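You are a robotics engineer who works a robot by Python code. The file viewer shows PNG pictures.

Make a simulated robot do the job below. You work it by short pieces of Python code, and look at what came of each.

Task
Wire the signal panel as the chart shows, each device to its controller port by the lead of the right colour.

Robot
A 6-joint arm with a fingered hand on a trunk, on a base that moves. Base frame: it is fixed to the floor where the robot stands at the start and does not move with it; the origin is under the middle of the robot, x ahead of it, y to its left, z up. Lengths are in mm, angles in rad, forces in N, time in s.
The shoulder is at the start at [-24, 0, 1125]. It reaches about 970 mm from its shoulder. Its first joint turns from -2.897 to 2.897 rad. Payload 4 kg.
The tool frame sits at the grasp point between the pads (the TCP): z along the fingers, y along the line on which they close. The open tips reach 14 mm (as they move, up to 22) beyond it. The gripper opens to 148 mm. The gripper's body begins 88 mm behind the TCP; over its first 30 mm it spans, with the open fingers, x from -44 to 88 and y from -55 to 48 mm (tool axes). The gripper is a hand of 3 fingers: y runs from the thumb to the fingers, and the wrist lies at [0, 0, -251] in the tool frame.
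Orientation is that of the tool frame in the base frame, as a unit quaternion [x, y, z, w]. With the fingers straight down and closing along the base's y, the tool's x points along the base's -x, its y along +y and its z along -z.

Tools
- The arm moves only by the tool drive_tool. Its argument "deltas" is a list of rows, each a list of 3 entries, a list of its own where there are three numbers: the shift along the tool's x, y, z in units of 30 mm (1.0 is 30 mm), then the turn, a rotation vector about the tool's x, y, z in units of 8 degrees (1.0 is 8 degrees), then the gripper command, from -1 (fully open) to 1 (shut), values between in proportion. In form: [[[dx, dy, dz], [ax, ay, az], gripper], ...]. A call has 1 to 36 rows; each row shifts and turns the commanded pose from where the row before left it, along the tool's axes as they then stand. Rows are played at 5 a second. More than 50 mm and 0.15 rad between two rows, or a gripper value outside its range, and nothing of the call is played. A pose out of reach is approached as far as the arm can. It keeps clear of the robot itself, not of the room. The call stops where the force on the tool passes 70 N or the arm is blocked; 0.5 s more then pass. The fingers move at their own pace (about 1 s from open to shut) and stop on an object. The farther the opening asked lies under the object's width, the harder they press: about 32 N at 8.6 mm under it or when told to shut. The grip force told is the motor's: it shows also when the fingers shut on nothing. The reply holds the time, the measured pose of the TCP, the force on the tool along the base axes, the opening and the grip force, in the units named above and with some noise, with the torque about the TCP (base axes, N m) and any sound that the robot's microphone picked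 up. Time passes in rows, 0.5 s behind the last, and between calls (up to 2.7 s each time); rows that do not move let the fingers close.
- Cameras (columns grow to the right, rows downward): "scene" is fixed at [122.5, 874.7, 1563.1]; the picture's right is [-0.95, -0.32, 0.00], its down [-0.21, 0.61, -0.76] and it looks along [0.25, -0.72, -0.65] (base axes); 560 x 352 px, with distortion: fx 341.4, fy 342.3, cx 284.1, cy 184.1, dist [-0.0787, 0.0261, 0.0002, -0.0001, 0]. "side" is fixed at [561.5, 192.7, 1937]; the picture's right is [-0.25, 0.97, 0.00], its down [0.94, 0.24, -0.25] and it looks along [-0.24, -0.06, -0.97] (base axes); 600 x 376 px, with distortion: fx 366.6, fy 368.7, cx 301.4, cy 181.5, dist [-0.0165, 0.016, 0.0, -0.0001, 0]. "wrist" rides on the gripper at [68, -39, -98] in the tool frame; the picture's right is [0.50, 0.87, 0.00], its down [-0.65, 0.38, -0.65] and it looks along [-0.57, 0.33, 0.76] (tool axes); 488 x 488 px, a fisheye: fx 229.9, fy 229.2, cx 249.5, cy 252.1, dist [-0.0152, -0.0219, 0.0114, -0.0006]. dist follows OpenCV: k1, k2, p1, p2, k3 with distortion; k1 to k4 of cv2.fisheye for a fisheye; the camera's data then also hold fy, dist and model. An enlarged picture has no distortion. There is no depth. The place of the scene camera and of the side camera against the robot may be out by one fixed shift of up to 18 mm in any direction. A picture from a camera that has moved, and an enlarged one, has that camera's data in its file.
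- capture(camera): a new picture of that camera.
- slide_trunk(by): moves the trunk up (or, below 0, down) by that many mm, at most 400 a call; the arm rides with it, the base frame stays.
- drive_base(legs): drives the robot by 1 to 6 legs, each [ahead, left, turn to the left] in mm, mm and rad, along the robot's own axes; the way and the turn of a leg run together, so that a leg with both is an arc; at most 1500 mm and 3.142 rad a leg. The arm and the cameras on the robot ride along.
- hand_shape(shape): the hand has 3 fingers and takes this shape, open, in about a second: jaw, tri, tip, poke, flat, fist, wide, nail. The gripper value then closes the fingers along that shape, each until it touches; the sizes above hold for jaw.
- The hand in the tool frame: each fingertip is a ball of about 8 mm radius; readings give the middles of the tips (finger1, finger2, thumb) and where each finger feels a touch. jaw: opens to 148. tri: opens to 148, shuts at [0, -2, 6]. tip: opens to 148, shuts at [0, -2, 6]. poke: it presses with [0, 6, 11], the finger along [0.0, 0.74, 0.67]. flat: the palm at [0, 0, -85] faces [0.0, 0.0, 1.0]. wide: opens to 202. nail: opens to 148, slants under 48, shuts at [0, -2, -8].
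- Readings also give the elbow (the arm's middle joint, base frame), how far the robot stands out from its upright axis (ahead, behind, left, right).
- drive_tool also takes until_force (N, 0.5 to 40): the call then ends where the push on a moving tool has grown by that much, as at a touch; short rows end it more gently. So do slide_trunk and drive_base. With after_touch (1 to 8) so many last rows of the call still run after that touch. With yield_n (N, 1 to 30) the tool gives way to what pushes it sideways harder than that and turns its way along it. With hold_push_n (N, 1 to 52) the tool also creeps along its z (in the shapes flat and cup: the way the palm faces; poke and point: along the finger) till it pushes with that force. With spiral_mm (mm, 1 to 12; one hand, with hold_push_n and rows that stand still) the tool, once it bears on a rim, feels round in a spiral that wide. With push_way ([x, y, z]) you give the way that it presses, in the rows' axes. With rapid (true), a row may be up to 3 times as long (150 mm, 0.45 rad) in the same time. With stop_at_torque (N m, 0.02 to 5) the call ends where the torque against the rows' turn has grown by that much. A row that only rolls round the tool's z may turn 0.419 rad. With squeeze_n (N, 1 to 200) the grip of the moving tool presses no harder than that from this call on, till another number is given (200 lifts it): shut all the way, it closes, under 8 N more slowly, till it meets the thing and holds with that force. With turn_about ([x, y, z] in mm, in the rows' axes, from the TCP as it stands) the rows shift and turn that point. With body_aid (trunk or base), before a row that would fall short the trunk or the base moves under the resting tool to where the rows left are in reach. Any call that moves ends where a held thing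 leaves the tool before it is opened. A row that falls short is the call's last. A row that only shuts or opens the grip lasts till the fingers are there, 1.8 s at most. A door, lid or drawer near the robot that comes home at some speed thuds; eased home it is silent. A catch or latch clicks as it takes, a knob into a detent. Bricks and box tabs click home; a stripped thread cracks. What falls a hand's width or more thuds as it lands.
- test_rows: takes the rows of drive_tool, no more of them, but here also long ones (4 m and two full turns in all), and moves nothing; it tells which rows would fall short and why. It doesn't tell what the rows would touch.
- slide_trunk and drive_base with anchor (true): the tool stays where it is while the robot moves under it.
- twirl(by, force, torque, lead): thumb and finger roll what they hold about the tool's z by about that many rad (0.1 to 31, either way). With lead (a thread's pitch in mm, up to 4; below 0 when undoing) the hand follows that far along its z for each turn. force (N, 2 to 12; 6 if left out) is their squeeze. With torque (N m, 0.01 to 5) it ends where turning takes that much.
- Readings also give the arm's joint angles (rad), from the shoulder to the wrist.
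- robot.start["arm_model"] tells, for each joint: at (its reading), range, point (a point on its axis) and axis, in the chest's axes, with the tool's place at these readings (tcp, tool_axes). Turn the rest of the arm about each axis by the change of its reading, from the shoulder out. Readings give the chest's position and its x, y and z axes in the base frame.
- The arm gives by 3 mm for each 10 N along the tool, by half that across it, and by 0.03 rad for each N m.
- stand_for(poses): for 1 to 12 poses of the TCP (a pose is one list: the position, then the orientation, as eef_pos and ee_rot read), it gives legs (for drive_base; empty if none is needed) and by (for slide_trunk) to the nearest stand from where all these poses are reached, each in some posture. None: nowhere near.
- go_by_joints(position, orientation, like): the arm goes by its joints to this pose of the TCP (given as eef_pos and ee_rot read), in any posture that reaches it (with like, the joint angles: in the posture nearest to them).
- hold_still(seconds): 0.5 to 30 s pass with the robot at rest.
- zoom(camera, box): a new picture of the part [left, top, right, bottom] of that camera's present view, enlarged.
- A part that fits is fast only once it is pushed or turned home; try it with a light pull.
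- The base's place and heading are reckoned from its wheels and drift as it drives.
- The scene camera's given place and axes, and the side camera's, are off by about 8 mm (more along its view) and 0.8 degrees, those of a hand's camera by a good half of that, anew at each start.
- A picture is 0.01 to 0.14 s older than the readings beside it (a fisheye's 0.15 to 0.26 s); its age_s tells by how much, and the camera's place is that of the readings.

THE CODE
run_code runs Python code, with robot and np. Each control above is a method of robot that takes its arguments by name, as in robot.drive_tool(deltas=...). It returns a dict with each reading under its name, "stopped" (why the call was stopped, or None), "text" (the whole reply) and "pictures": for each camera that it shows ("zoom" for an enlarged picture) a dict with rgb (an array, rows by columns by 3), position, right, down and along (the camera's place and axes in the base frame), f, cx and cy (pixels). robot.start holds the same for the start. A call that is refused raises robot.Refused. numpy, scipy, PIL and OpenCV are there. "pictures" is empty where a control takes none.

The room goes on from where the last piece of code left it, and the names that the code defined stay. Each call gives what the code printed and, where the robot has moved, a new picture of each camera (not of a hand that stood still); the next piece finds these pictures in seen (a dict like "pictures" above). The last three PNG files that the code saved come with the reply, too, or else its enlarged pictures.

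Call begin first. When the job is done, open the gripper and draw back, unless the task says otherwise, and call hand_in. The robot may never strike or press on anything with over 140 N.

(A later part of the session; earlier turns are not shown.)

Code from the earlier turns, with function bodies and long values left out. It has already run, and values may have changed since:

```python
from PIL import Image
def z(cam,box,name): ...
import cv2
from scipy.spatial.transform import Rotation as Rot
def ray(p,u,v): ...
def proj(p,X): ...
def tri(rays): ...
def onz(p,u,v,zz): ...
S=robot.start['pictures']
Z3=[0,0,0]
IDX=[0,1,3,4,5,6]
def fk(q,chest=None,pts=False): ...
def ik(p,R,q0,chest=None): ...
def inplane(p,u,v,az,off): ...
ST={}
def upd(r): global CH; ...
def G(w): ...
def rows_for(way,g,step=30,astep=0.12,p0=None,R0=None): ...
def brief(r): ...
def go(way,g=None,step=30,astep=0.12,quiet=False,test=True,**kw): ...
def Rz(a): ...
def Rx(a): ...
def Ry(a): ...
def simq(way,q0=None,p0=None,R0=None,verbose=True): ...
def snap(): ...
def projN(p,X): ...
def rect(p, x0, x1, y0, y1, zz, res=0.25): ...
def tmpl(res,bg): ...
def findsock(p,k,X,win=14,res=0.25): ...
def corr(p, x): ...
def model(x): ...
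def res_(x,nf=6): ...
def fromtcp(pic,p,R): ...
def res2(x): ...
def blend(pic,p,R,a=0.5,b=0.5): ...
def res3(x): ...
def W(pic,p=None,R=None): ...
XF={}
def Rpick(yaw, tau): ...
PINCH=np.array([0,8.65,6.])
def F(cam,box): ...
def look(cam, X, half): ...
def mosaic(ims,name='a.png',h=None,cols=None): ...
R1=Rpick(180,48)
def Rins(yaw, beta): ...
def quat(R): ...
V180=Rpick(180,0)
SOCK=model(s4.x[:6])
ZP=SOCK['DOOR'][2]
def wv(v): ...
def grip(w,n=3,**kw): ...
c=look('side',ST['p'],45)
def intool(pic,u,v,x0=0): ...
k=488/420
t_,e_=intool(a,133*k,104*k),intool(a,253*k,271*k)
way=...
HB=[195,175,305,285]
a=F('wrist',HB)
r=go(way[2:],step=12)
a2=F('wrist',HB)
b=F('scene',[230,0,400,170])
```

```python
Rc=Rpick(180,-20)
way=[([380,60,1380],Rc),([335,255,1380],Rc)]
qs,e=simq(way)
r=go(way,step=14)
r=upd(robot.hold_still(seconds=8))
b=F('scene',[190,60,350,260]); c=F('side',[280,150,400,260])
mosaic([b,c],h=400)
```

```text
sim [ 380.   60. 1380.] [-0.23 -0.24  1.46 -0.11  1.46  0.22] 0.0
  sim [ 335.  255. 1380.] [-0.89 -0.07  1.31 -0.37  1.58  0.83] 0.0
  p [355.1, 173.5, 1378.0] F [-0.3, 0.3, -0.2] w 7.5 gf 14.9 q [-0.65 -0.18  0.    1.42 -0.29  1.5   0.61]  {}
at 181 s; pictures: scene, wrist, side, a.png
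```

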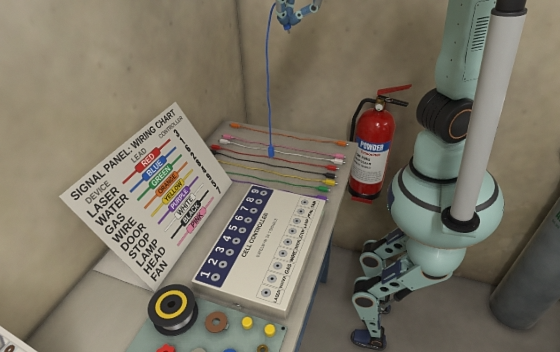

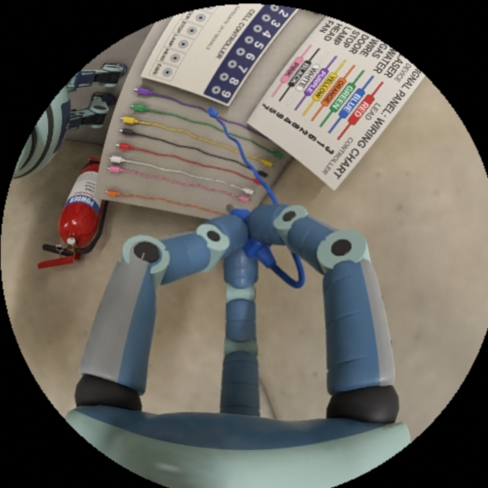

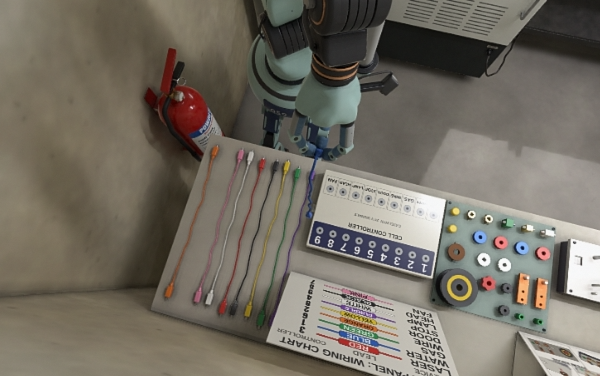

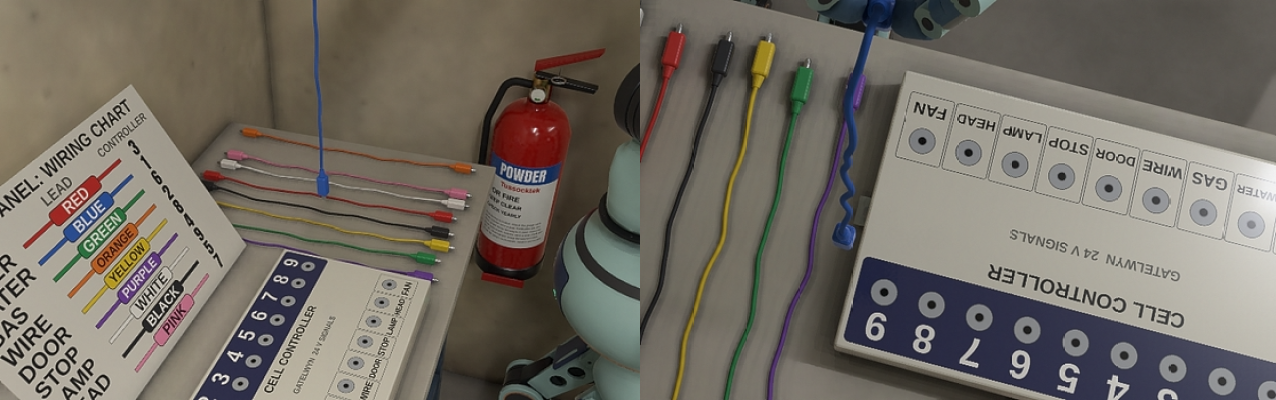

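```python
print(r['text'])
print(tri([ray(b,323*350/400,186*350/400),ray(c,(844-640)*377/400,236*377/400)]))
for tg,Rr in [([335,255,1380],Rc),([335,255,1300],Rc),([335,255,1340],V180),([335,255,1280],V180),([335,350,1200],V180),([300,474,1100],V180)]:
    print(tg,robot.test_rows(deltas=rows_for([(tg,Rr)],1,step=1000,astep=3))['text'])
```

```text
clock: 181.1
eef_pos: [354.9, 173.2, 1378.0]
ee_rot: [0.696, 0.696, 0.128, 0.124]
wrist_force: [-0.2, 0.3, 0.1]
mean force: [-0.01, 0.03, -0.22]
moment: [0.03, 0.0, -0.01]
grip_width: 7.5
grasp_force: 15.0
shape: tip
fingertips: [[11.9, 6.4, 5.1], [-11.9, 5.6, 4.9], [0.0, -5.2, 4.9]]
touch: [[7.0, 6.3, 4.4], [-7.4, 6.0, 5.0], [0.2, -0.4, 7.3]]
joint angles: [-0.651, -0.185, 0.0, 1.426, -0.286, 1.501, 0.613]
elbow: [-1.0, -18.1, 1501.6]
trunk travel left (down, up): [-275.0, 42.0]
robot x, y, heading: [1.8, -2.2, 0.002]
stands out: [380.0, 278.0, 339.0, 260.0]
chest position: [-54.1, 0.2, 1128.8]
chest axes: [[0.9912, 0.0, -0.1322], [0.0, 1.0, 0.0], [0.1322, 0.0, 0.9912]]
(array([ 410.07,  169.97, 1021.81]), [0.41545770863007636, 0.4154577086300685])
[335, 255, 1380] would fall short: row 1 (row 1: the arm would meet the robot's body; short by 84.0 mm and 0.0 rad; no clear posture reaches the last pose from here; it does with the base 0.0 mm ahead and 100.0 to the left; it does with the tool turned by [0.349, 0.367, 0.122] rad about the base axes; with body_aid the robot looks for a place from which the rows are in reach)
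fingertips at the last pose, as now bent (base frame): [[343.0, 266.0, 1379.0], [343.0, 242.0, 1379.0], [332.0, 254.0, 1376.0]]
[335, 255, 1300] would fall short: row 1 (row 1: the arm would meet the robot's body; short by 114.0 mm and 0.0 rad; no clear posture reaches the last pose from here; it does with the base 0.0 mm ahead and 100.0 to the left; it does with the tool turned by [0.175, 0.192, 0.07] rad about the base axes; with body_aid the robot looks for a place from which the rows are in reach)
fingertips at the last pose, as now bent (base frame): [[343.0, 266.0, 1299.0], [342.0, 242.0, 1299.0], [332.0, 254.0, 1296.0]]
[335, 255, 1340] would fall short: row 1 (row 1: the arm would meet the robot's body; short by 92.0 mm and 0.367 rad; another posture of the arm reaches the last pose; with body_aid the robot looks for a place from which the rows are in reach)
fingertips at the last pose, as now bent (base frame): [[341.0, 266.0, 1336.0], [341.0, 242.0, 1336.0], [330.0, 254.0, 1338.0]]
[335, 255, 1280] would fall short: row 1 (row 1: the arm would meet the robot's body; short by 129.0 mm and 0.367 rad; another posture of the arm reaches the last pose; with body_aid the robot looks for a place from which the rows are in reach)
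fingertips at the last pose, as now bent (base frame): [[341.0, 266.0, 1276.0], [341.0, 242.0, 1276.0], [330.0, 254.0, 1277.0]]
[335, 350, 1200] would fall short: row 1 (row 1: the arm would meet the robot's body; short by 251.0 mm and 0.349 rad; another posture of the arm reaches the last pose; with body_aid the robot looks for a place from which the rows are in reach)
fingertips at the last pose, as now bent (base frame): [[341.0, 361.0, 1196.0], [341.0, 337.0, 1196.0], [330.0, 349.0, 1197.0]]
[300, 474, 1100] would fall short: row 1 (row 1: the arm would meet the robot's body; short by 413.0 mm and 0.349 rad; another posture of the arm reaches the last pose; with body_aid the robot looks for a place from which the rows are in reach)
fingertips at the last pose, as now bent (base frame): [[305.0, 484.0, 1096.0], [305.0, 460.0, 1096.0], [294.0, 472.0, 1097.0]]
at 181 s; pictures: scene, wrist, side
```

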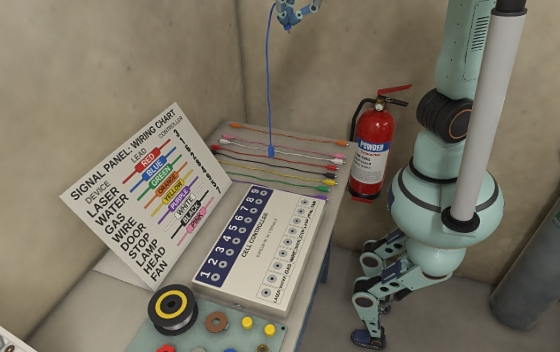

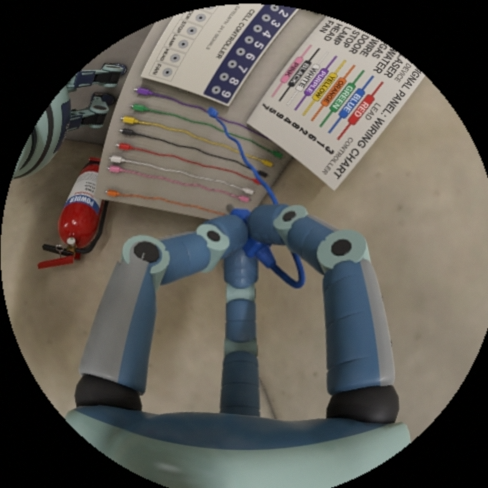

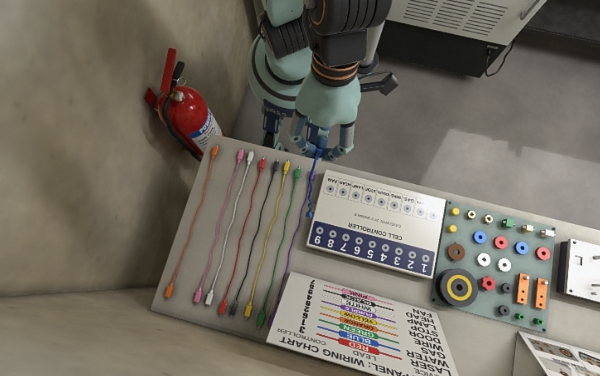

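```python
scc=corr(S['scene'],XF['scene']); sdc=corr(S['side'],XF['side'])
print('cyl base',onz(scc,492,305,0),onz(scc,515,332,0),onz(scc,540,322,0))
print('feet',onz(scc,352,340,0),onz(scc,368,350,0),onz(scc,385,345,0))
print('cabinet',onz(sdc,385,48,0),onz(sdc,483,76,0))
print('wall foot',onz(scc,340,250,0),onz(scc,480,295,0))
b=F('scene',[290,180,560,352]); c=F('side',[220,0,500,180])
mosaic([b,c],h=400)
```

```text
cyl base [-579.16 -273.57    0.  ] [-671.82 -152.73    0.  ] [-799.87 -244.33    0.  ]
feet [ 70.44 115.61   0.  ] [ -7.94 139.78   0.  ] [-79.3   93.11   0.  ]
cabinet [-858.53  335.8     0.  ] [-820.53  934.69    0.  ]
wall foot [ 233.99 -387.19    0.  ] [-524.18 -316.82    0.  ]
at 181 s; pictures: a.png
```

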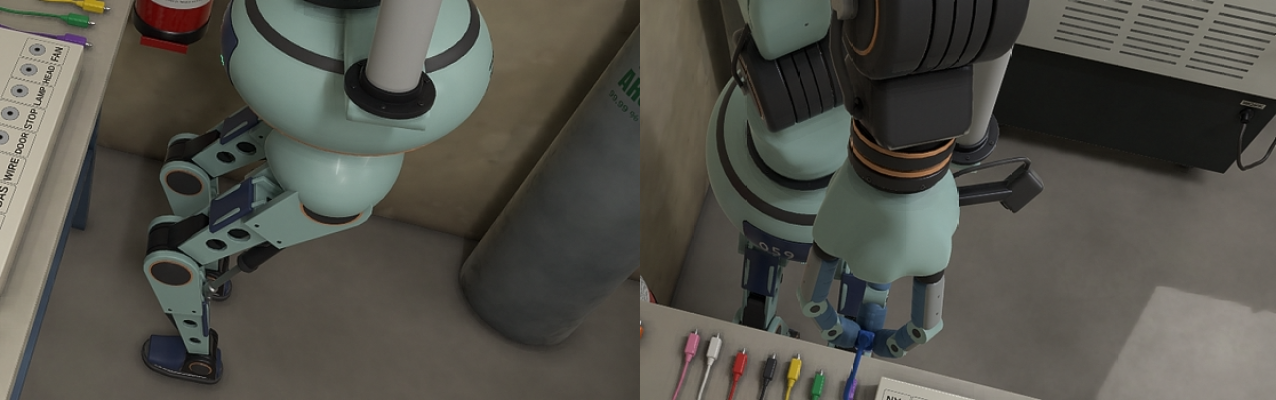

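```python
r=upd(robot.drive_base(legs=[[-10,200,0]])); print(r['text'])
r=upd(robot.hold_still(seconds=5))
```

```text
clock: 183.6
eef_pos: [346.1, 369.4, 1379.6]
ee_rot: [0.696, 0.695, 0.127, 0.124]
wrist_force: [-0.5, -0.7, 0.1]
moment: [0.0, 0.05, 0.0]
grip_width: 7.4
grasp_force: 15.0
shape: tip
fingertips: [[11.9, 6.4, 5.1], [-11.9, 5.6, 4.9], [0.0, -5.2, 4.9]]
touch: [[7.1, 5.7, 5.1], [-7.3, 6.9, 5.7], [-0.2, -0.1, 7.8]]
joint angles: [-0.651, -0.185, 0.0, 1.426, -0.286, 1.501, 0.613]
elbow: [-9.8, 178.7, 1499.7]
trunk travel left (down, up): [-275.0, 42.0]
robot x, y, heading: [-9.3, 195.4, -0.002]
stands out: [380.0, 278.0, 339.0, 260.0]
chest position: [-61.5, 197.9, 1130.0]
chest axes: [[0.9912, -0.0005, -0.1325], [0.0006, 1.0, 0.0005], [0.1325, -0.0005, 0.9912]]
at 189 s; pictures: scene, wrist, side
```

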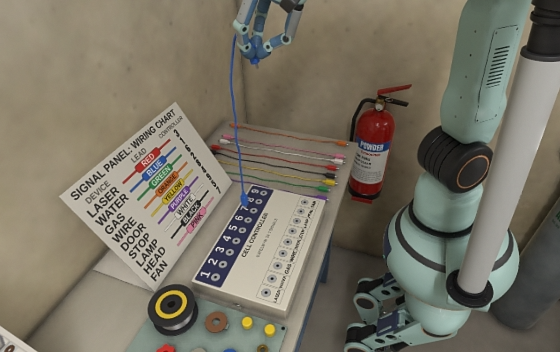

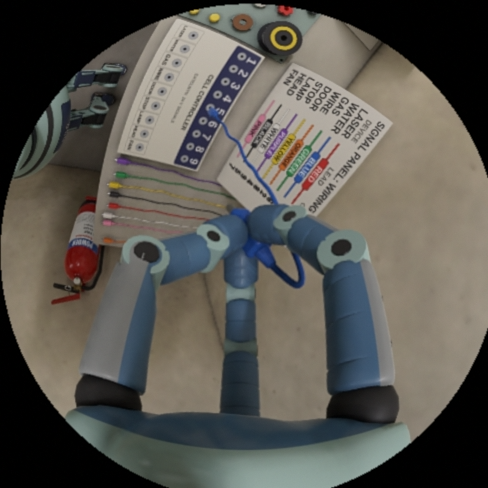

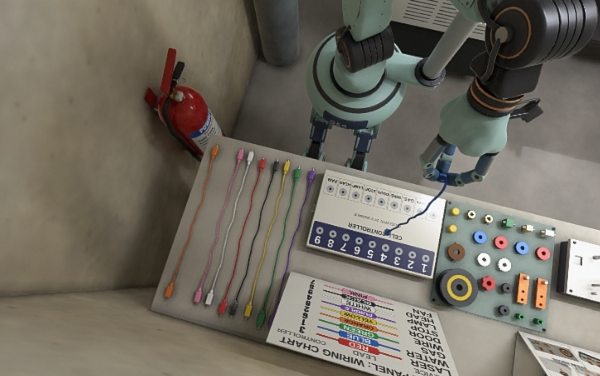

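```python
def sockfit(pic,win=6,verbose=True):
    P=[];Q=[]
    for k,X in SOCK.items():
        uv=projN(pic,X); H,Wd=pic['rgb'].shape[:2]
        if not(12<uv[0]<Wd-12 and 12<uv[1]<H-12): continue
        Y,sc_=findsock(pic,k,X,win=win)
        if (0.94 if k.isdigit() else 0.86)<sc_<0.998: P.append(k);Q.append(Y-X)
    if verbose: print({k:np.round(q[:2],1).tolist() for k,q in zip(P,Q)})
    return P,np.array(Q)
a=look('wrist',(SOCK['DOOR']+SOCK['5'])/2,190)
P,Q=sockfit(a,12)
print(Q.mean(0))
mosaic([a])
```

```text
{'LASER': [0.5, -2.2], '1': [0.5, -2.0], 'WATER': [0.5, -2.3], '2': [0.5, -2.0], 'GAS': [0.6, -2.3], '3': [0.5, -2.0], 'WIRE': [0.6, -2.3], '4': [0.6, -2.1], 'DOOR': [0.6, -2.3], 'STOP': [0.7, -2.4], '6': [0.6, -2.1], 'LAMP': [0.6, -2.4], '7': [0.6, -2.1], 'HEAD': [0.7, -2.4], '8': [0.6, -2.1], 'FAN': [0.7, -2.4], '9': [0.6, -2.2]}
[ 0.59 -2.21  0.  ]
at 189 s; pictures: a.png
```

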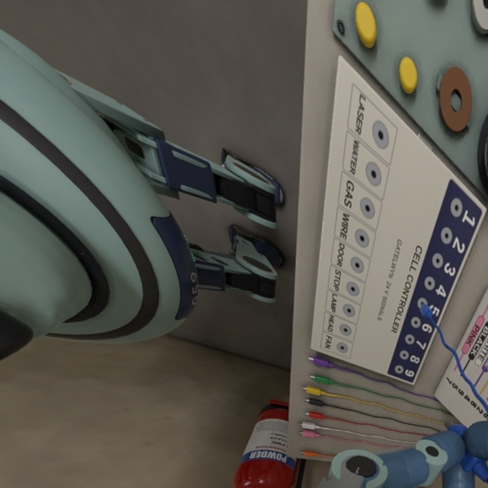

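```python
def go(way,g=None,step=30,astep=0.12,quiet=False,**kw):
    if g is None: g=ST['g']
    ST['g']=g
    rows=rows_for(way,g,step,astep)
    for i in range(0,len(rows),36):
        r=upd(robot.drive_tool(deltas=rows[i:i+36],**kw))
        if r['stopped']: break
    if not quiet or r['stopped']: brief(r)
    err=np.linalg.norm(ST['p']-np.array(way[-1][0]))
    if err>7 and not r['stopped'] and 'hold_push_n' not in kw: print('  !! SHORT by',round(err,1)); r['stopped']='short'
    return r
def check(way,g=None):
    qs,e=simq(way,verbose=False)
    t=robot.test_rows(deltas=rows_for(way,ST['g'] if g is None else g,step=1000,astep=3))['text'].split('\n')[0]
    ok=e<1e-2 and 'every row' in t
    if not ok: print('CHECK',round(e,3),t,qs[:,IDX].min(0),qs[:,IDX].max(0))
    return ok
Rd=Rins(330,20)
way=[([360,300,1350],Rins(240,15)),([410,228,1320],Rd)]
way2=[([410,228,1285],Rd),([412,275,1245],Rd),([418,360,1170],Rins(330,28)),([425,490,1050],Rins(330,37)),([430,505,980],Rins(330,37))]
simq(way+way2)
if check(way+way2):
    r=go(way,step=12,astep=0.08); r=upd(robot.hold_still(seconds=6))
b=F('scene',[190,100,350,300]); c=F('side',[280,150,400,260])
mosaic([b,c],h=400)
```

```text
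sim [ 360.  300. 1350.] [-0.15 -0.16  1.44  0.18  1.56 -0.89] 0.0
  sim [ 410.  228. 1320.] [ 0.03  0.25  1.03  0.19  2.01 -2.59] 0.04
  sim [ 410.  228. 1285.] [ 0.03  0.25  1.11  0.18  1.95 -2.61] 0.04
  sim [ 412.  275. 1245.] [-0.07  0.25  1.24  0.19  1.81 -2.53] 0.04
  sim [ 418.  360. 1170.] [-0.2   0.39  1.28  0.29  1.72 -2.43] 0.04
  sim [ 425.  490. 1050.] [-0.36  0.68  1.18  0.44  1.58 -2.34] 0.04
  sim [430. 505. 980.] [-0.38  0.79  1.18  0.45  1.48 -2.38] 0.04
CHECK 0.04 would fall short: row 2 (row 2: joint 5 at its end (1 is at the shoulder); short by 9.0 mm and 0.14 rad; another posture of the arm reaches the last pose; with body_aid the robot looks for a place from which the rows are in reach) [-0.58 -0.22  1.03 -0.22  1.45 -2.61] [0.04 0.79 1.48 0.45 2.01 0.42]
at 189 s; pictures: scene, wrist, side, a.png
```

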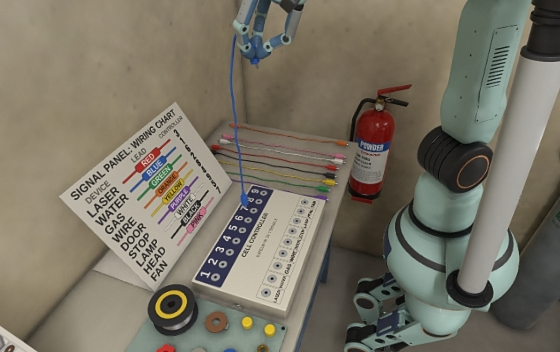

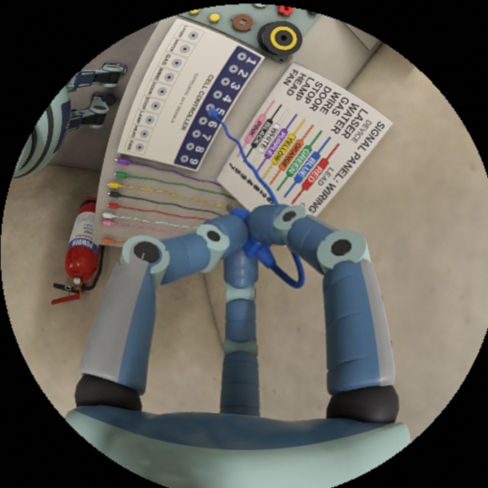

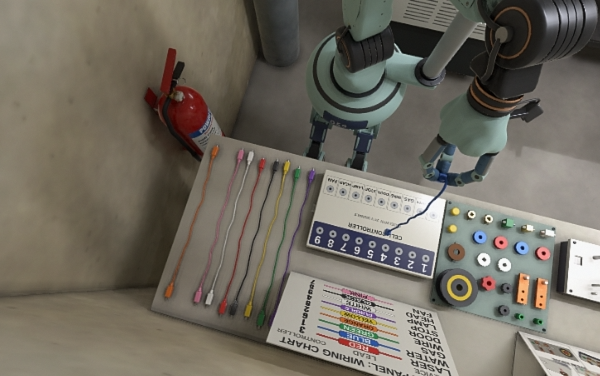

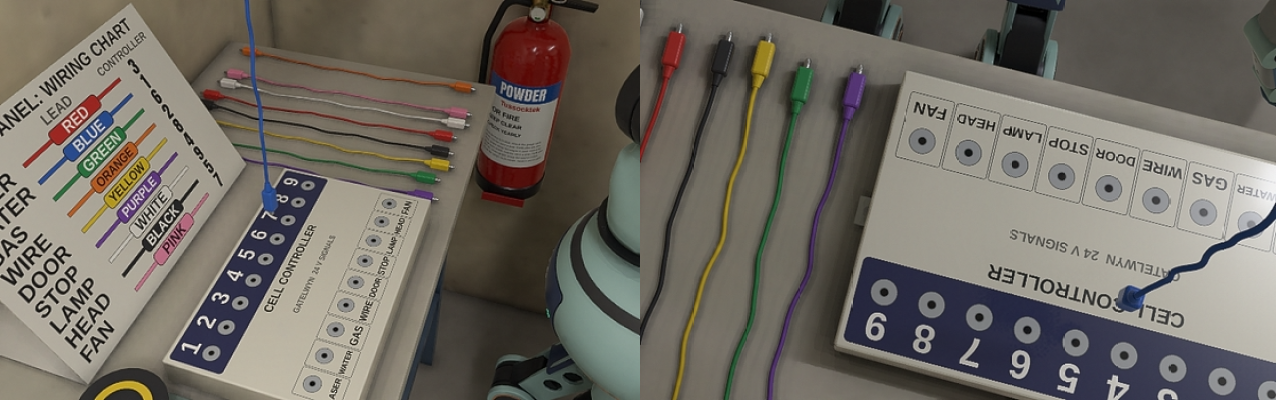

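```python
Rd=Rins(290,15)
way=[([360,300,1350],Rins(240,15)),([381,203,1320],Rd)]
way2=[([381,203,1285],Rd),([381,250,1245],Rd),([395,340,1170],Rins(305,25)),([425,490,1050],Rins(330,37)),([430,505,980],Rins(330,37))]
if check(way+way2):
    r=go(way,step=12,astep=0.08); r=upd(robot.hold_still(seconds=6))
b=F('scene',[190,100,350,300]); c=F('side',[280,150,400,260])
mosaic([b,c],h=400)
```

```text
p [379.7, 205.0, 1318.9] F [0.0, 0.4, -0.3] w 7.4 gf 15.4 q [ 0.14  0.03  0.    1.31  0.26  1.79 -2.03]  {}
at 200 s; pictures: scene, wrist, side, a.png
```

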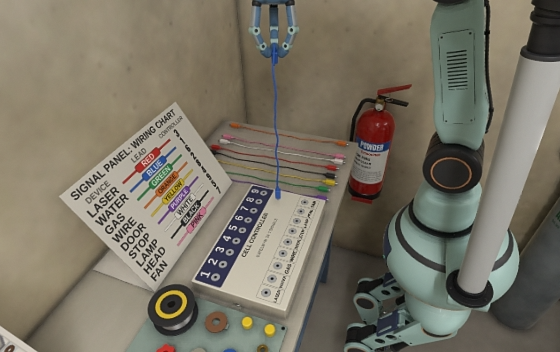

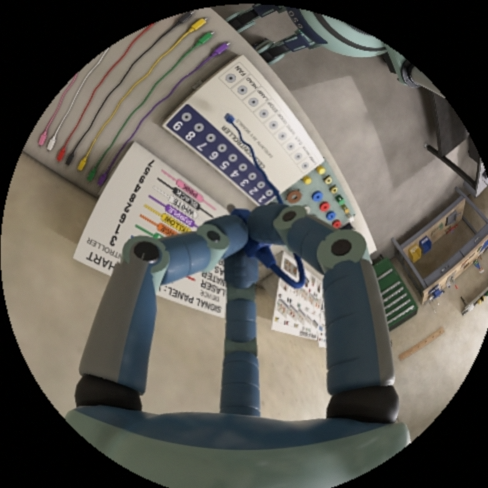

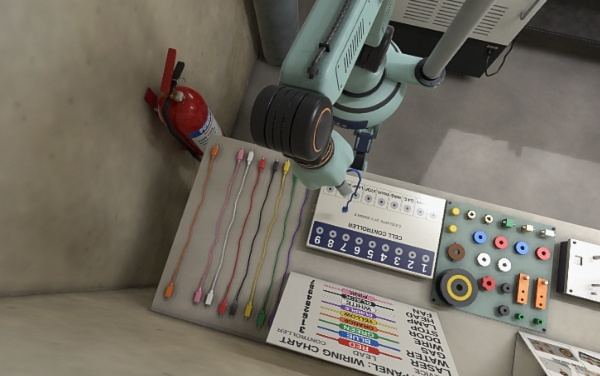

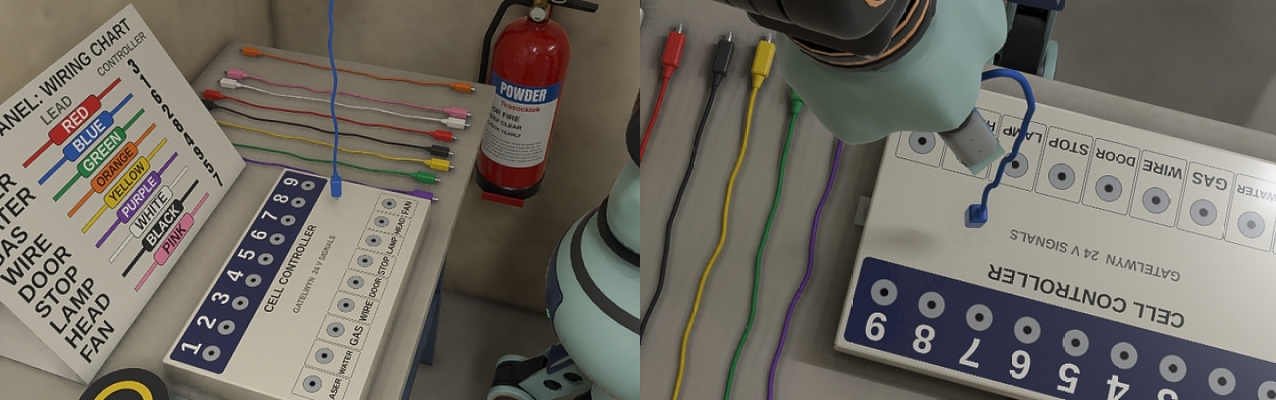

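```python
print(tri([ray(b,336*350/400,187*350/400),ray(c,(976-640)*377/400,215*377/400)]))
r=go(way2[:2],step=8)
r=go(way2[2:],step=18,astep=0.08)
r=upd(robot.hold_still(seconds=1))
a=F('wrist',HB); b=look('scene',ST['p']+[0,0,-20],55); c=look('side',ST['p']+[0,0,-20],55)
mosaic([a,b,c],h=488)
```

```text
(array([360.1 , 259.41, 959.12]), [0.15800896078658178, 0.1580089607865145])
  p [380.9, 248.9, 1243.0] F [-0.2, -0.6, 0.0] w 7.4 gf 15.0 q [ 0.03  0.    0.    1.56  0.25  1.54 -1.97]  {}
  p [430.1, 508.2, 980.5] F [-0.8, 0.1, 0.7] w 7.4 gf 14.5 q [-0.38  0.79  0.    1.19  0.46  1.47 -2.37]  {}
at 209 s; pictures: scene, wrist, side
```

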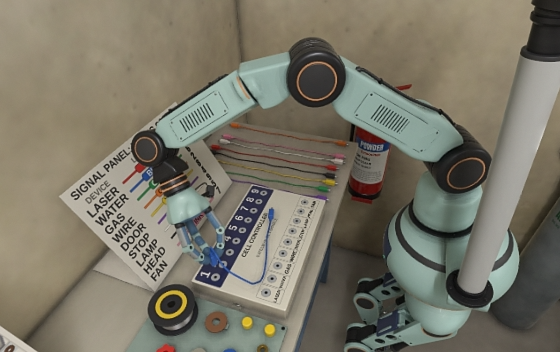

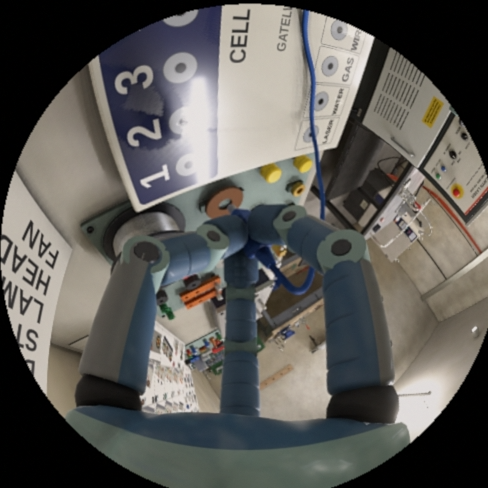

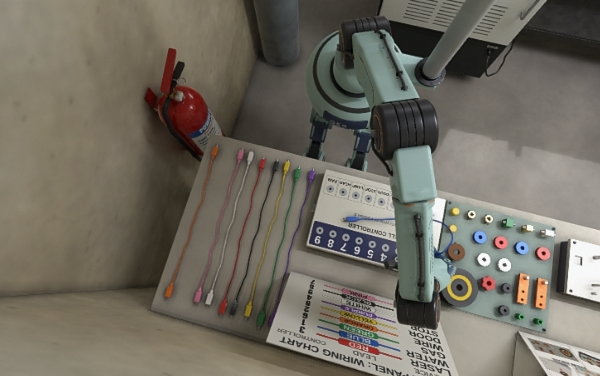

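```python
def sq(p):
    im=p['rgb']; H,Wd=im.shape[:2]; o=(Wd-H)//2; q=dict(p); q['rgb']=im[:,o:o+H]; q['cx']=p['cx']-o; return q
def rs(p,h):
    im=p['rgb']; k=h/im.shape[0]; q=dict(p); q['rgb']=cv2.resize(im,(int(round(im.shape[1]*k)),h),interpolation=cv2.INTER_CUBIC if k>1 else cv2.INTER_AREA)
    q['f']=p['f']*k; q['cx']=(p['cx']+0.5)*k-0.5; q['cy']=(p['cy']+0.5)*k-0.5; return q
b=rs(sq(b),488); c=rs(sq(c),488)
mosaic([a,b,c])
```

```text
at 209 s; pictures: a.png
```

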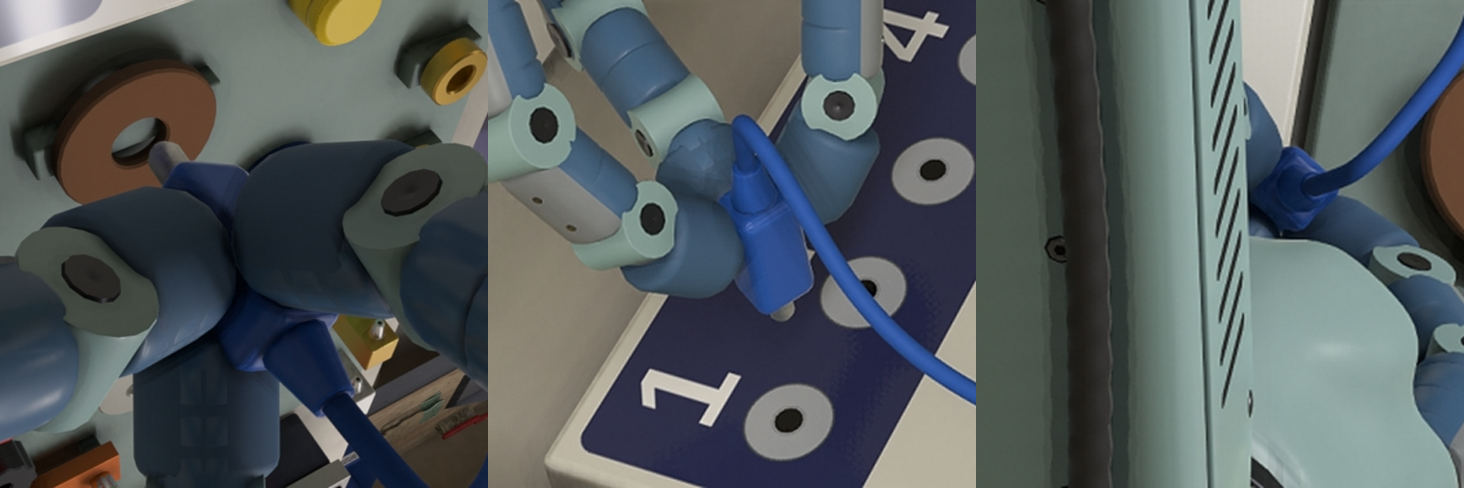

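```python
def plugframe(x):
    # x: tip in tool (3), beta (deg), gamma (deg: pin toward +x), roll(deg)
    Rp=Rx(x[3])@Ry(x[4])@Rz(x[5] if len(x)>5 else 0)   # z of Rp = pin direction
    return np.array(x[:3]),Rp
def wire(T,Rp):
    L=[]; h=7
    for s_ in (-9,-39):
        c=[(h,h),(h,-h),(-h,-h),(-h,h)]
        for i in range(4): L.append([(*c[i],s_),(*c[(i+1)%4],s_)])
    for cx_,cy_ in c: L.append([(cx_,cy_,-9),(cx_,cy_,-39)])
    L.append([(0,0,0),(0,0,-9)])
    for rad,s_ in ((2.2,-2),(2.2,-9),(2.6,-49),(4.5,-39)):
        an=np.linspace(0,2*np.pi,13)
        for i in range(12): L.append([(rad*np.cos(an[i]),rad*np.sin(an[i]),s_),(rad*np.cos(an[i+1]),rad*np.sin(an[i+1]),s_)])
    return np.array(L,float)@Rp.T+T
def overlay(pic,T,Rp,col=(0,255,0),extra=[]):
    im=pic['rgb'].copy(); uv=projN(pic,wire(T,Rp))
    for p_,q_ in uv: cv2.line(im,tuple(np.int32(p_*16)),tuple(np.int32(q_*16)),col,1,cv2.LINE_AA,4)
    for X in extra: cv2.drawMarker(im,tuple(np.int32(np.round(projN(pic,X)))),(255,0,255),cv2.MARKER_CROSS,12,1)
    return im
def plugworld(x,p=None,R=None):
    p=ST['p'] if p is None else p; R=ST['R'] if R is None else R
    T,Rp=plugframe(x); return p+R@T,R@Rp
def fitplug(obs,x0=(0,-11.6,35,36,0),sig=(0.7,5,5,20,3)):
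    # obs: (pic, distance back from the tip, u, v, sigma px)
    def f(x):
        T,Rp=plugworld(x)
        return np.concatenate([(projN(pic,T-Rp[:,2]*s_)-[u,v])/sg for pic,s_,u,v,sg in obs]+[(x-np.array(x0))/np.array(sig)])
    s_=least_squares(f,np.array(x0,float)); print('plug',s_.x,'res',s_.fun); return s_.x
XP=fitplug([(a,2.2,162,155,2),(a,49,340,403,2)])
T,Rp=plugworld(XP); print(T,Rp[:,2])
mosaic([overlay(p_,T,Rp,extra=[SOCK['1']]) for p_ in (a,b,c)])
```

```text
plug [ 0.45 -8.12 35.72 40.77  3.05] res [-0.05  0.55 -0.12 -0.33  0.65  0.7   0.14  0.24  1.02]
[416.9  515.33 947.32] [ 0.03 -0.08 -1.  ]
at 209 s; pictures: a.png
```

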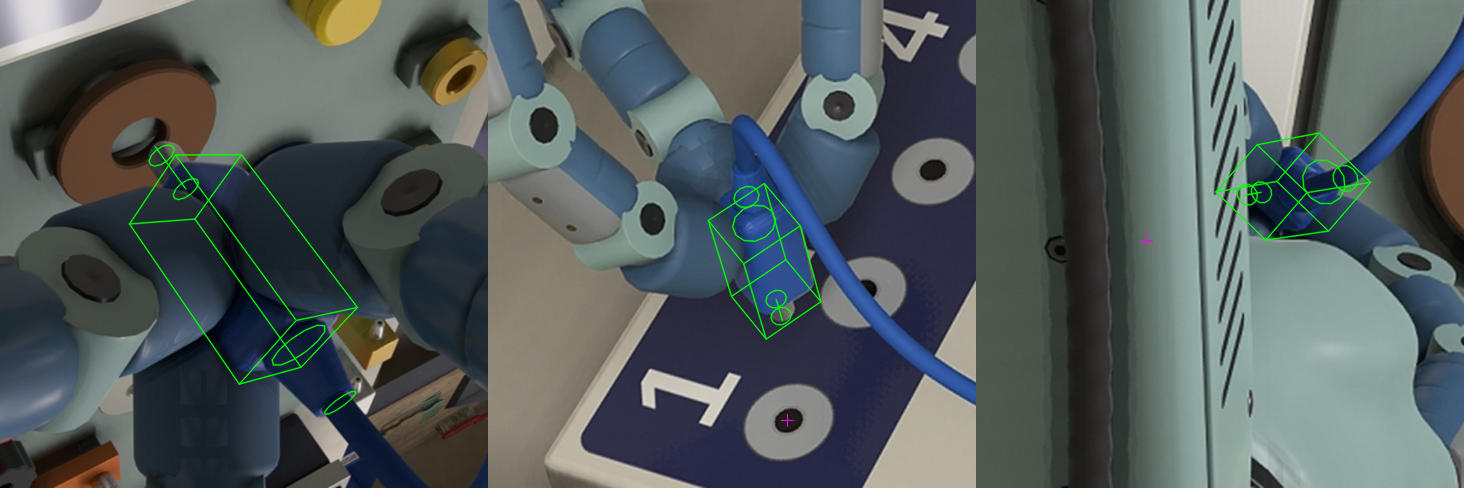

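```python
def fitplug(obs,x0=(0,-10,35,36,0),sig=(1.0,5,5,20,4),offsig=2.0):
    def f(x):
        T,Rp=plugworld(x[:5])
        return np.concatenate([(projN(pic,T-Rp[:,2]*s_+(0 if pic['f']<1500 and np.linalg.norm(pic['position']-T)<300 else x[5:8]))-[u,v])/sg for pic,s_,u,v,sg in obs]+[(x[:5]-np.array(x0))/np.array(sig),x[5:8]/offsig])
    s_=least_squares(f,np.r_[x0,0,0,0].astype(float)); print('plug',s_.x,'res',s_.fun); return s_.x[:5],s_.x[5:]
XP,off=fitplug([(a,2.2,162,155,2),(a,49,340,403,2),(a,39,296,342,3),(b,2.2,293,312,2),(b,39,266,202,3),(b,49,257,166,4),(c,49,334,188,3),(c,39,320,187,4)])
T,Rp=plugworld(XP); print(T,Rp[:,2])
w1=F('wrist',[120,20,360,260])
sockfit(w1)
mosaic([overlay(a,T,Rp),overlay(b,T+off,Rp),overlay(c,T+off,Rp)])
Image.fromarray(rect(w1,280,470,400,545,ZP,0.4)).save('b.png')
```

```text
plug [ 1.79 -8.28 33.04 35.35 -0.6   0.02  0.82 -2.56] res [ 0.66  1.11 -0.93 -0.89  0.04  0.19 -0.5  -0.89 -0.01 -0.11  0.4   1.25  0.35 -0.72 -0.24  0.33  1.79  0.34 -0.39 -0.03 -0.15  0.01  0.41 -1.28]
[417.73 513.28 949.35] [-0.02  0.03 -1.  ]
{'GAS': [1.2, -1.1], 'WIRE': [1.3, -0.9]}
at 209 s; pictures: a.png, b.png
```

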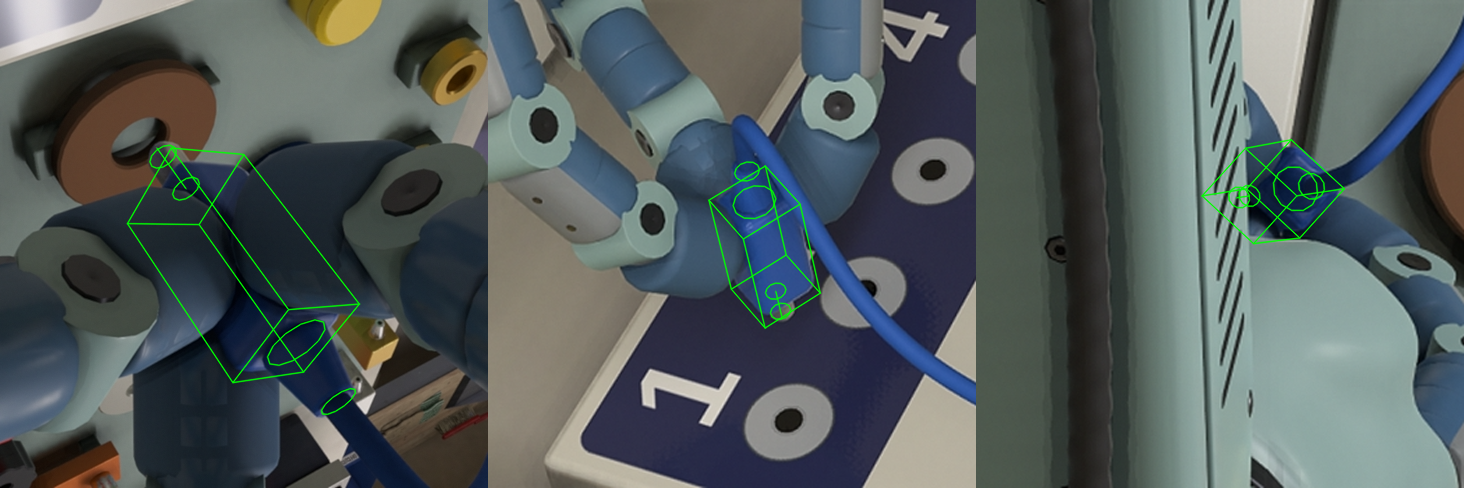

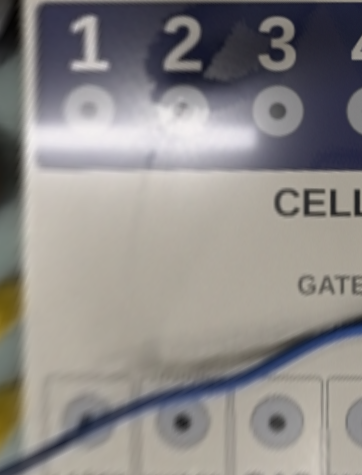

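```python
DR=np.array([1.0,-1.3,0])
def pose_for(XP,tip,yaw):
    T,Rp=plugframe(XP); u=Rp[:,2]
    R=Rins(yaw,XP[3]); v=R@u
    ax=np.cross(v,[0,0,-1]); R=Rot.from_rotvec(ax).as_matrix()@R
    return np.array(tip)-R@T,R
XP=np.array([1.2,-8.6,34,36,0])
tg=pose_for(XP,SOCK['1']+DR+[0,0,6],330)
r=go([(tg[0]+[0,0,15],tg[1]),tg],step=6)
r=upd(robot.hold_still(seconds=0.5)); print(tg[0],ST['p'])
def pinviews(k,half=18,cams=('wrist','scene')):
    out=[rs(sq(look(cam,SOCK[k]+[0,0,6],half if cam=='wrist' else half*1.3)),488) for cam in cams]
    return out
a,b=pinviews('1'); T,Rp=plugworld(XP)
mosaic([a,b,overlay(a,T,Rp,extra=[SOCK['1']+DR])])
```

```text
p [438.5, 504.0, 940.7] F [-0.3, 0.0, 0.1] w 7.4 gf 14.7 q [-0.37  0.86  0.    1.17  0.44  1.43 -2.4 ]  {}
[438.18 504.46 938.77] [438.5 504.1 940.8]
at 211 s; pictures: scene, wrist, side, a.png
```

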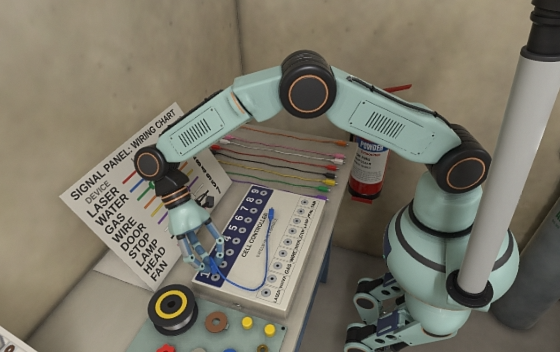

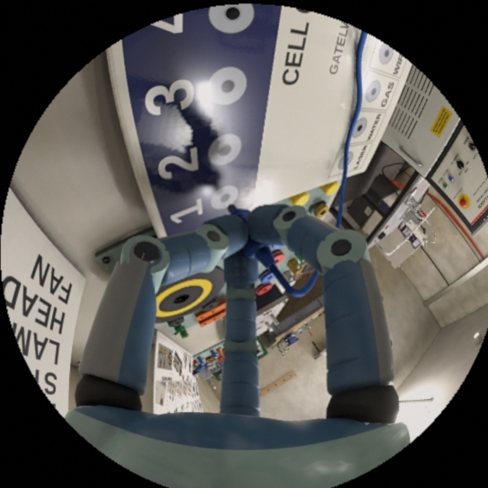

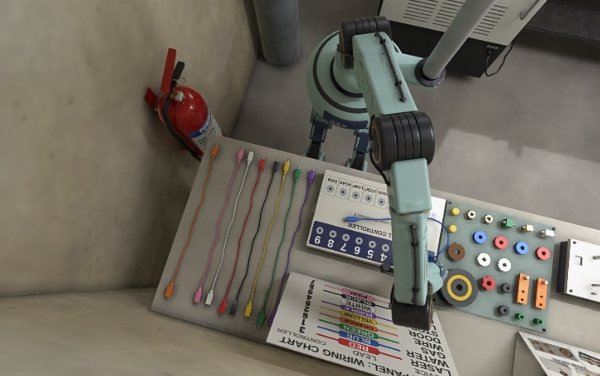

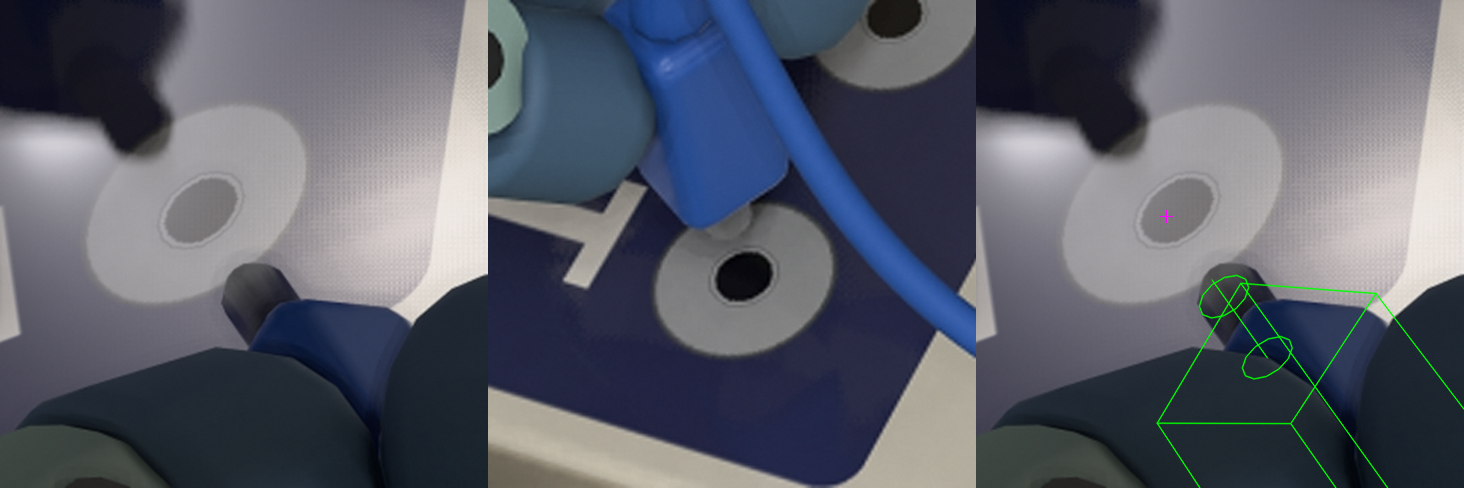

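```python
def reloff(k,obs):
    # obs: (pic,(pin u,v),(hole u,v)); returns pin ball centre minus hole
    rays=[]
    for pic,pu,hu in obs:
        H=onz(pic,*hu,ZP); o,d=ray(pic,*pu); rays.append((o-H,d)); print('   hole seen at',(H-SOCK[k])[:2])
    X,e=tri(rays); print('   pin rel',X,e); return X
d=reloff('1',[(a,(252,292),(201,209)),(b,(241,217),(256,276))])
R=ST['R'].copy()
r=go([(ST['p']+[-d[0],-d[1],-(d[2]-2.2-2.5)],R)],step=2)
r=upd(robot.hold_still(seconds=0.5))
a,b=pinviews('1'); mosaic([a,b])
```

```text
hole seen at [ 0.03 -1.6 ]
   hole seen at [-0.42  0.08]
   pin rel [ 0.76 -0.66 10.2 ] [0.14396674462415035, 0.14396674462411177]
  p [437.2, 504.8, 935.3] F [1.2, -0.4, 0.0] w 7.4 gf 15.2 q [-0.38  0.87  0.    1.17  0.44  1.42 -2.4 ]  {}
at 213 s; pictures: scene, wrist, side, a.png
```

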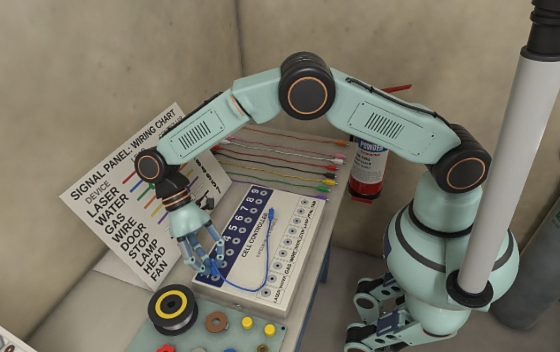

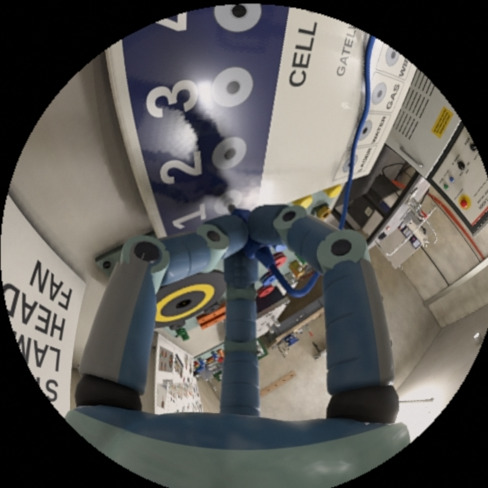

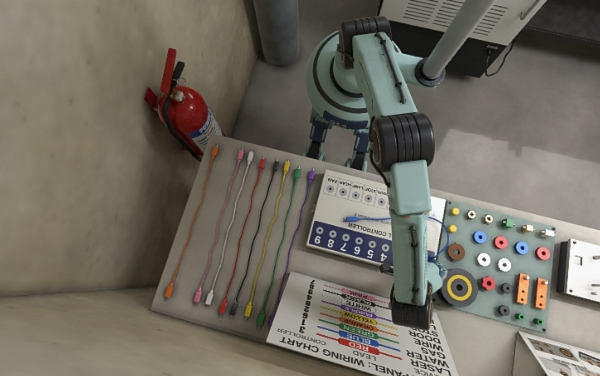

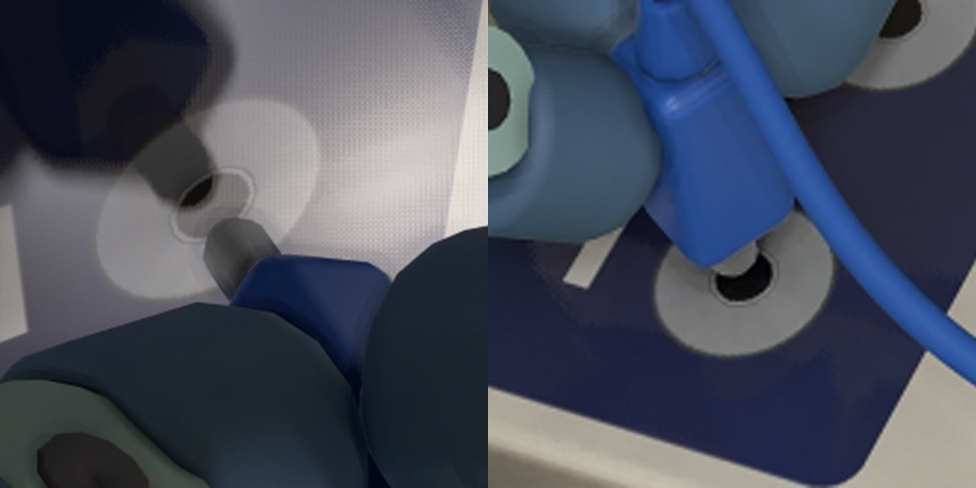

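```python
d=reloff('1',[(a,(235,247),(212,205)),(b,(248,256),(256,276))])
z0=ST['p'][2]-(d[2]-2.2); print('tip at surface when TCP z',z0)
def push(dz,uf,step=1.0,**kw):
    n=int(np.ceil(abs(dz)/step)); v=(ST['R'].T@np.array([0,0,dz/n])/30).tolist()
    r=upd(robot.drive_tool(deltas=[[v,Z3,ST['g']]]*n,until_force=uf,**kw)); brief(r)
    ex=[l for l in r['text'].split('\n') if l.startswith(('touch','sound','heard','moment')) or 'click' in l]; print('   ',ex)
    return r
r=push(-13,4); print('depth',z0-ST['p'][2])
a,b=pinviews('1',22); mosaic([a,b])
```

```text
hole seen at [-0.64 -1.  ]
   hole seen at [-0.42  0.08]
   pin rel [0.22 0.41 4.37] [0.10537931588105935, 0.10537931588099549]
tip at surface when TCP z 933.3343768217258
  p [437.8, 503.7, 929.0] F [0.0, 0.0, 0.5] w 7.4 gf 15.7 q [-0.37  0.88  0.    1.17  0.44  1.41 -2.4 ] STOP:stopped in row 9: the force on the tool changed by as much as was asked; the commanded pose now lies on the row's line, as far along as the tool got {}
    ['moment: [0.04, 0.01, 0.0]', 'touch: [[7.2, 6.0, 5.6], [-7.5, 5.9, 6.2], [0.3, 1.4, 6.8]]']
depth 4.334376821725755
at 215 s; pictures: scene, wrist, side, a.png
```

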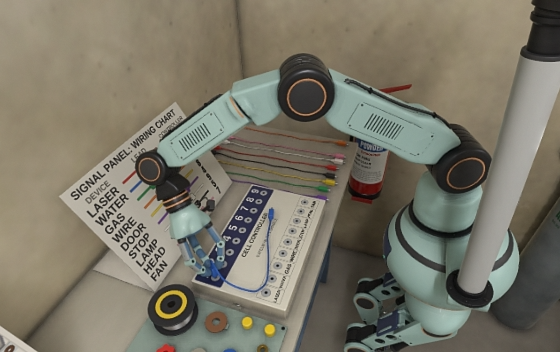

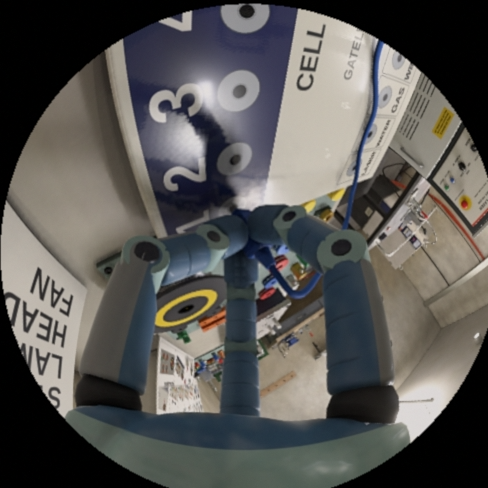

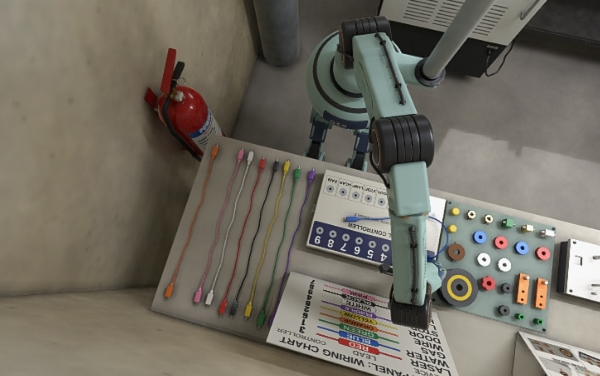

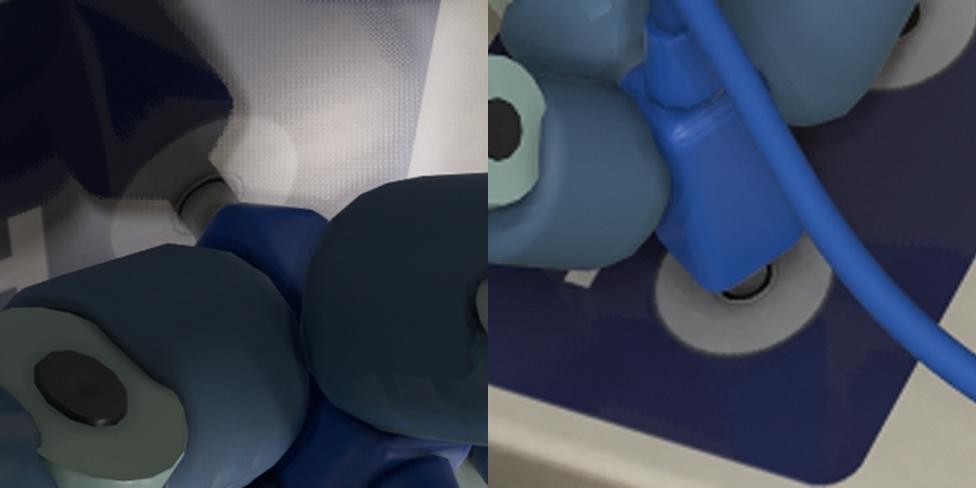

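```python
print(r['fingertips'])
r=push(-8,9,step=0.8); print('depth',z0-ST['p'][2]); print(r['text'])
a,b=pinviews('1',22); mosaic([a,b])
```

```text
[[11.9, 6.4, 5.1], [-11.9, 5.6, 4.9], [0.0, -5.2, 4.9]]
  p [438.1, 505.0, 927.6] F [-0.5, -0.4, 1.7] w 7.4 gf 14.5 q [-0.37  0.88  0.    1.16  0.44  1.41 -2.41] STOP:stopped in row 10: the force on the tool changed by as much as was asked; the commanded pose now lies on the row's line, as far along as the tool got {}
    ['moment: [0.02, 0.0, 0.02]', 'touch: [[7.3, 6.0, 5.3], [-7.3, 6.8, 4.9], [-0.7, 1.4, 6.5]]']
depth 5.734376821725732
clock: 217.6
eef_pos: [438.1, 505.0, 927.6]
ee_rot: [-0.475, 0.823, 0.269, -0.156]
wrist_force: [-0.5, -0.4, 1.7]
moment: [0.02, 0.0, 0.02]
grip_width: 7.4
grasp_force: 14.5
shape: tip
fingertips: [[11.9, 6.4, 5.1], [-11.9, 5.6, 4.9], [0.5, -4.2, 3.6]]
touch: [[7.3, 6.0, 5.3], [-7.3, 6.8, 4.9], [-0.7, 1.4, 6.5]]
joint angles: [-0.372, 0.885, 0.0, 1.162, 0.438, 1.41, -2.409]
elbow: [285.3, 313.2, 1297.2]
joints allow a turn about the tool's z of: [5.411, -0.524]
trunk travel left (down, up): [-275.0, 42.0]
robot x, y, heading: [-9.4, 195.8, -0.002]
stands out: [633.0, 278.0, 351.0, 260.0]
chest position: [-64.0, 199.3, 1129.5]
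chest axes: [[0.9912, -0.0005, -0.1322], [0.0006, 1.0, 0.0001], [0.1322, -0.0002, 0.9912]]
stopped in row 10: the force on the tool changed by as much as was asked; the commanded pose now lies on the row's line, as far along as the tool got
at 218 s; pictures: scene, wrist, side, a.png
```

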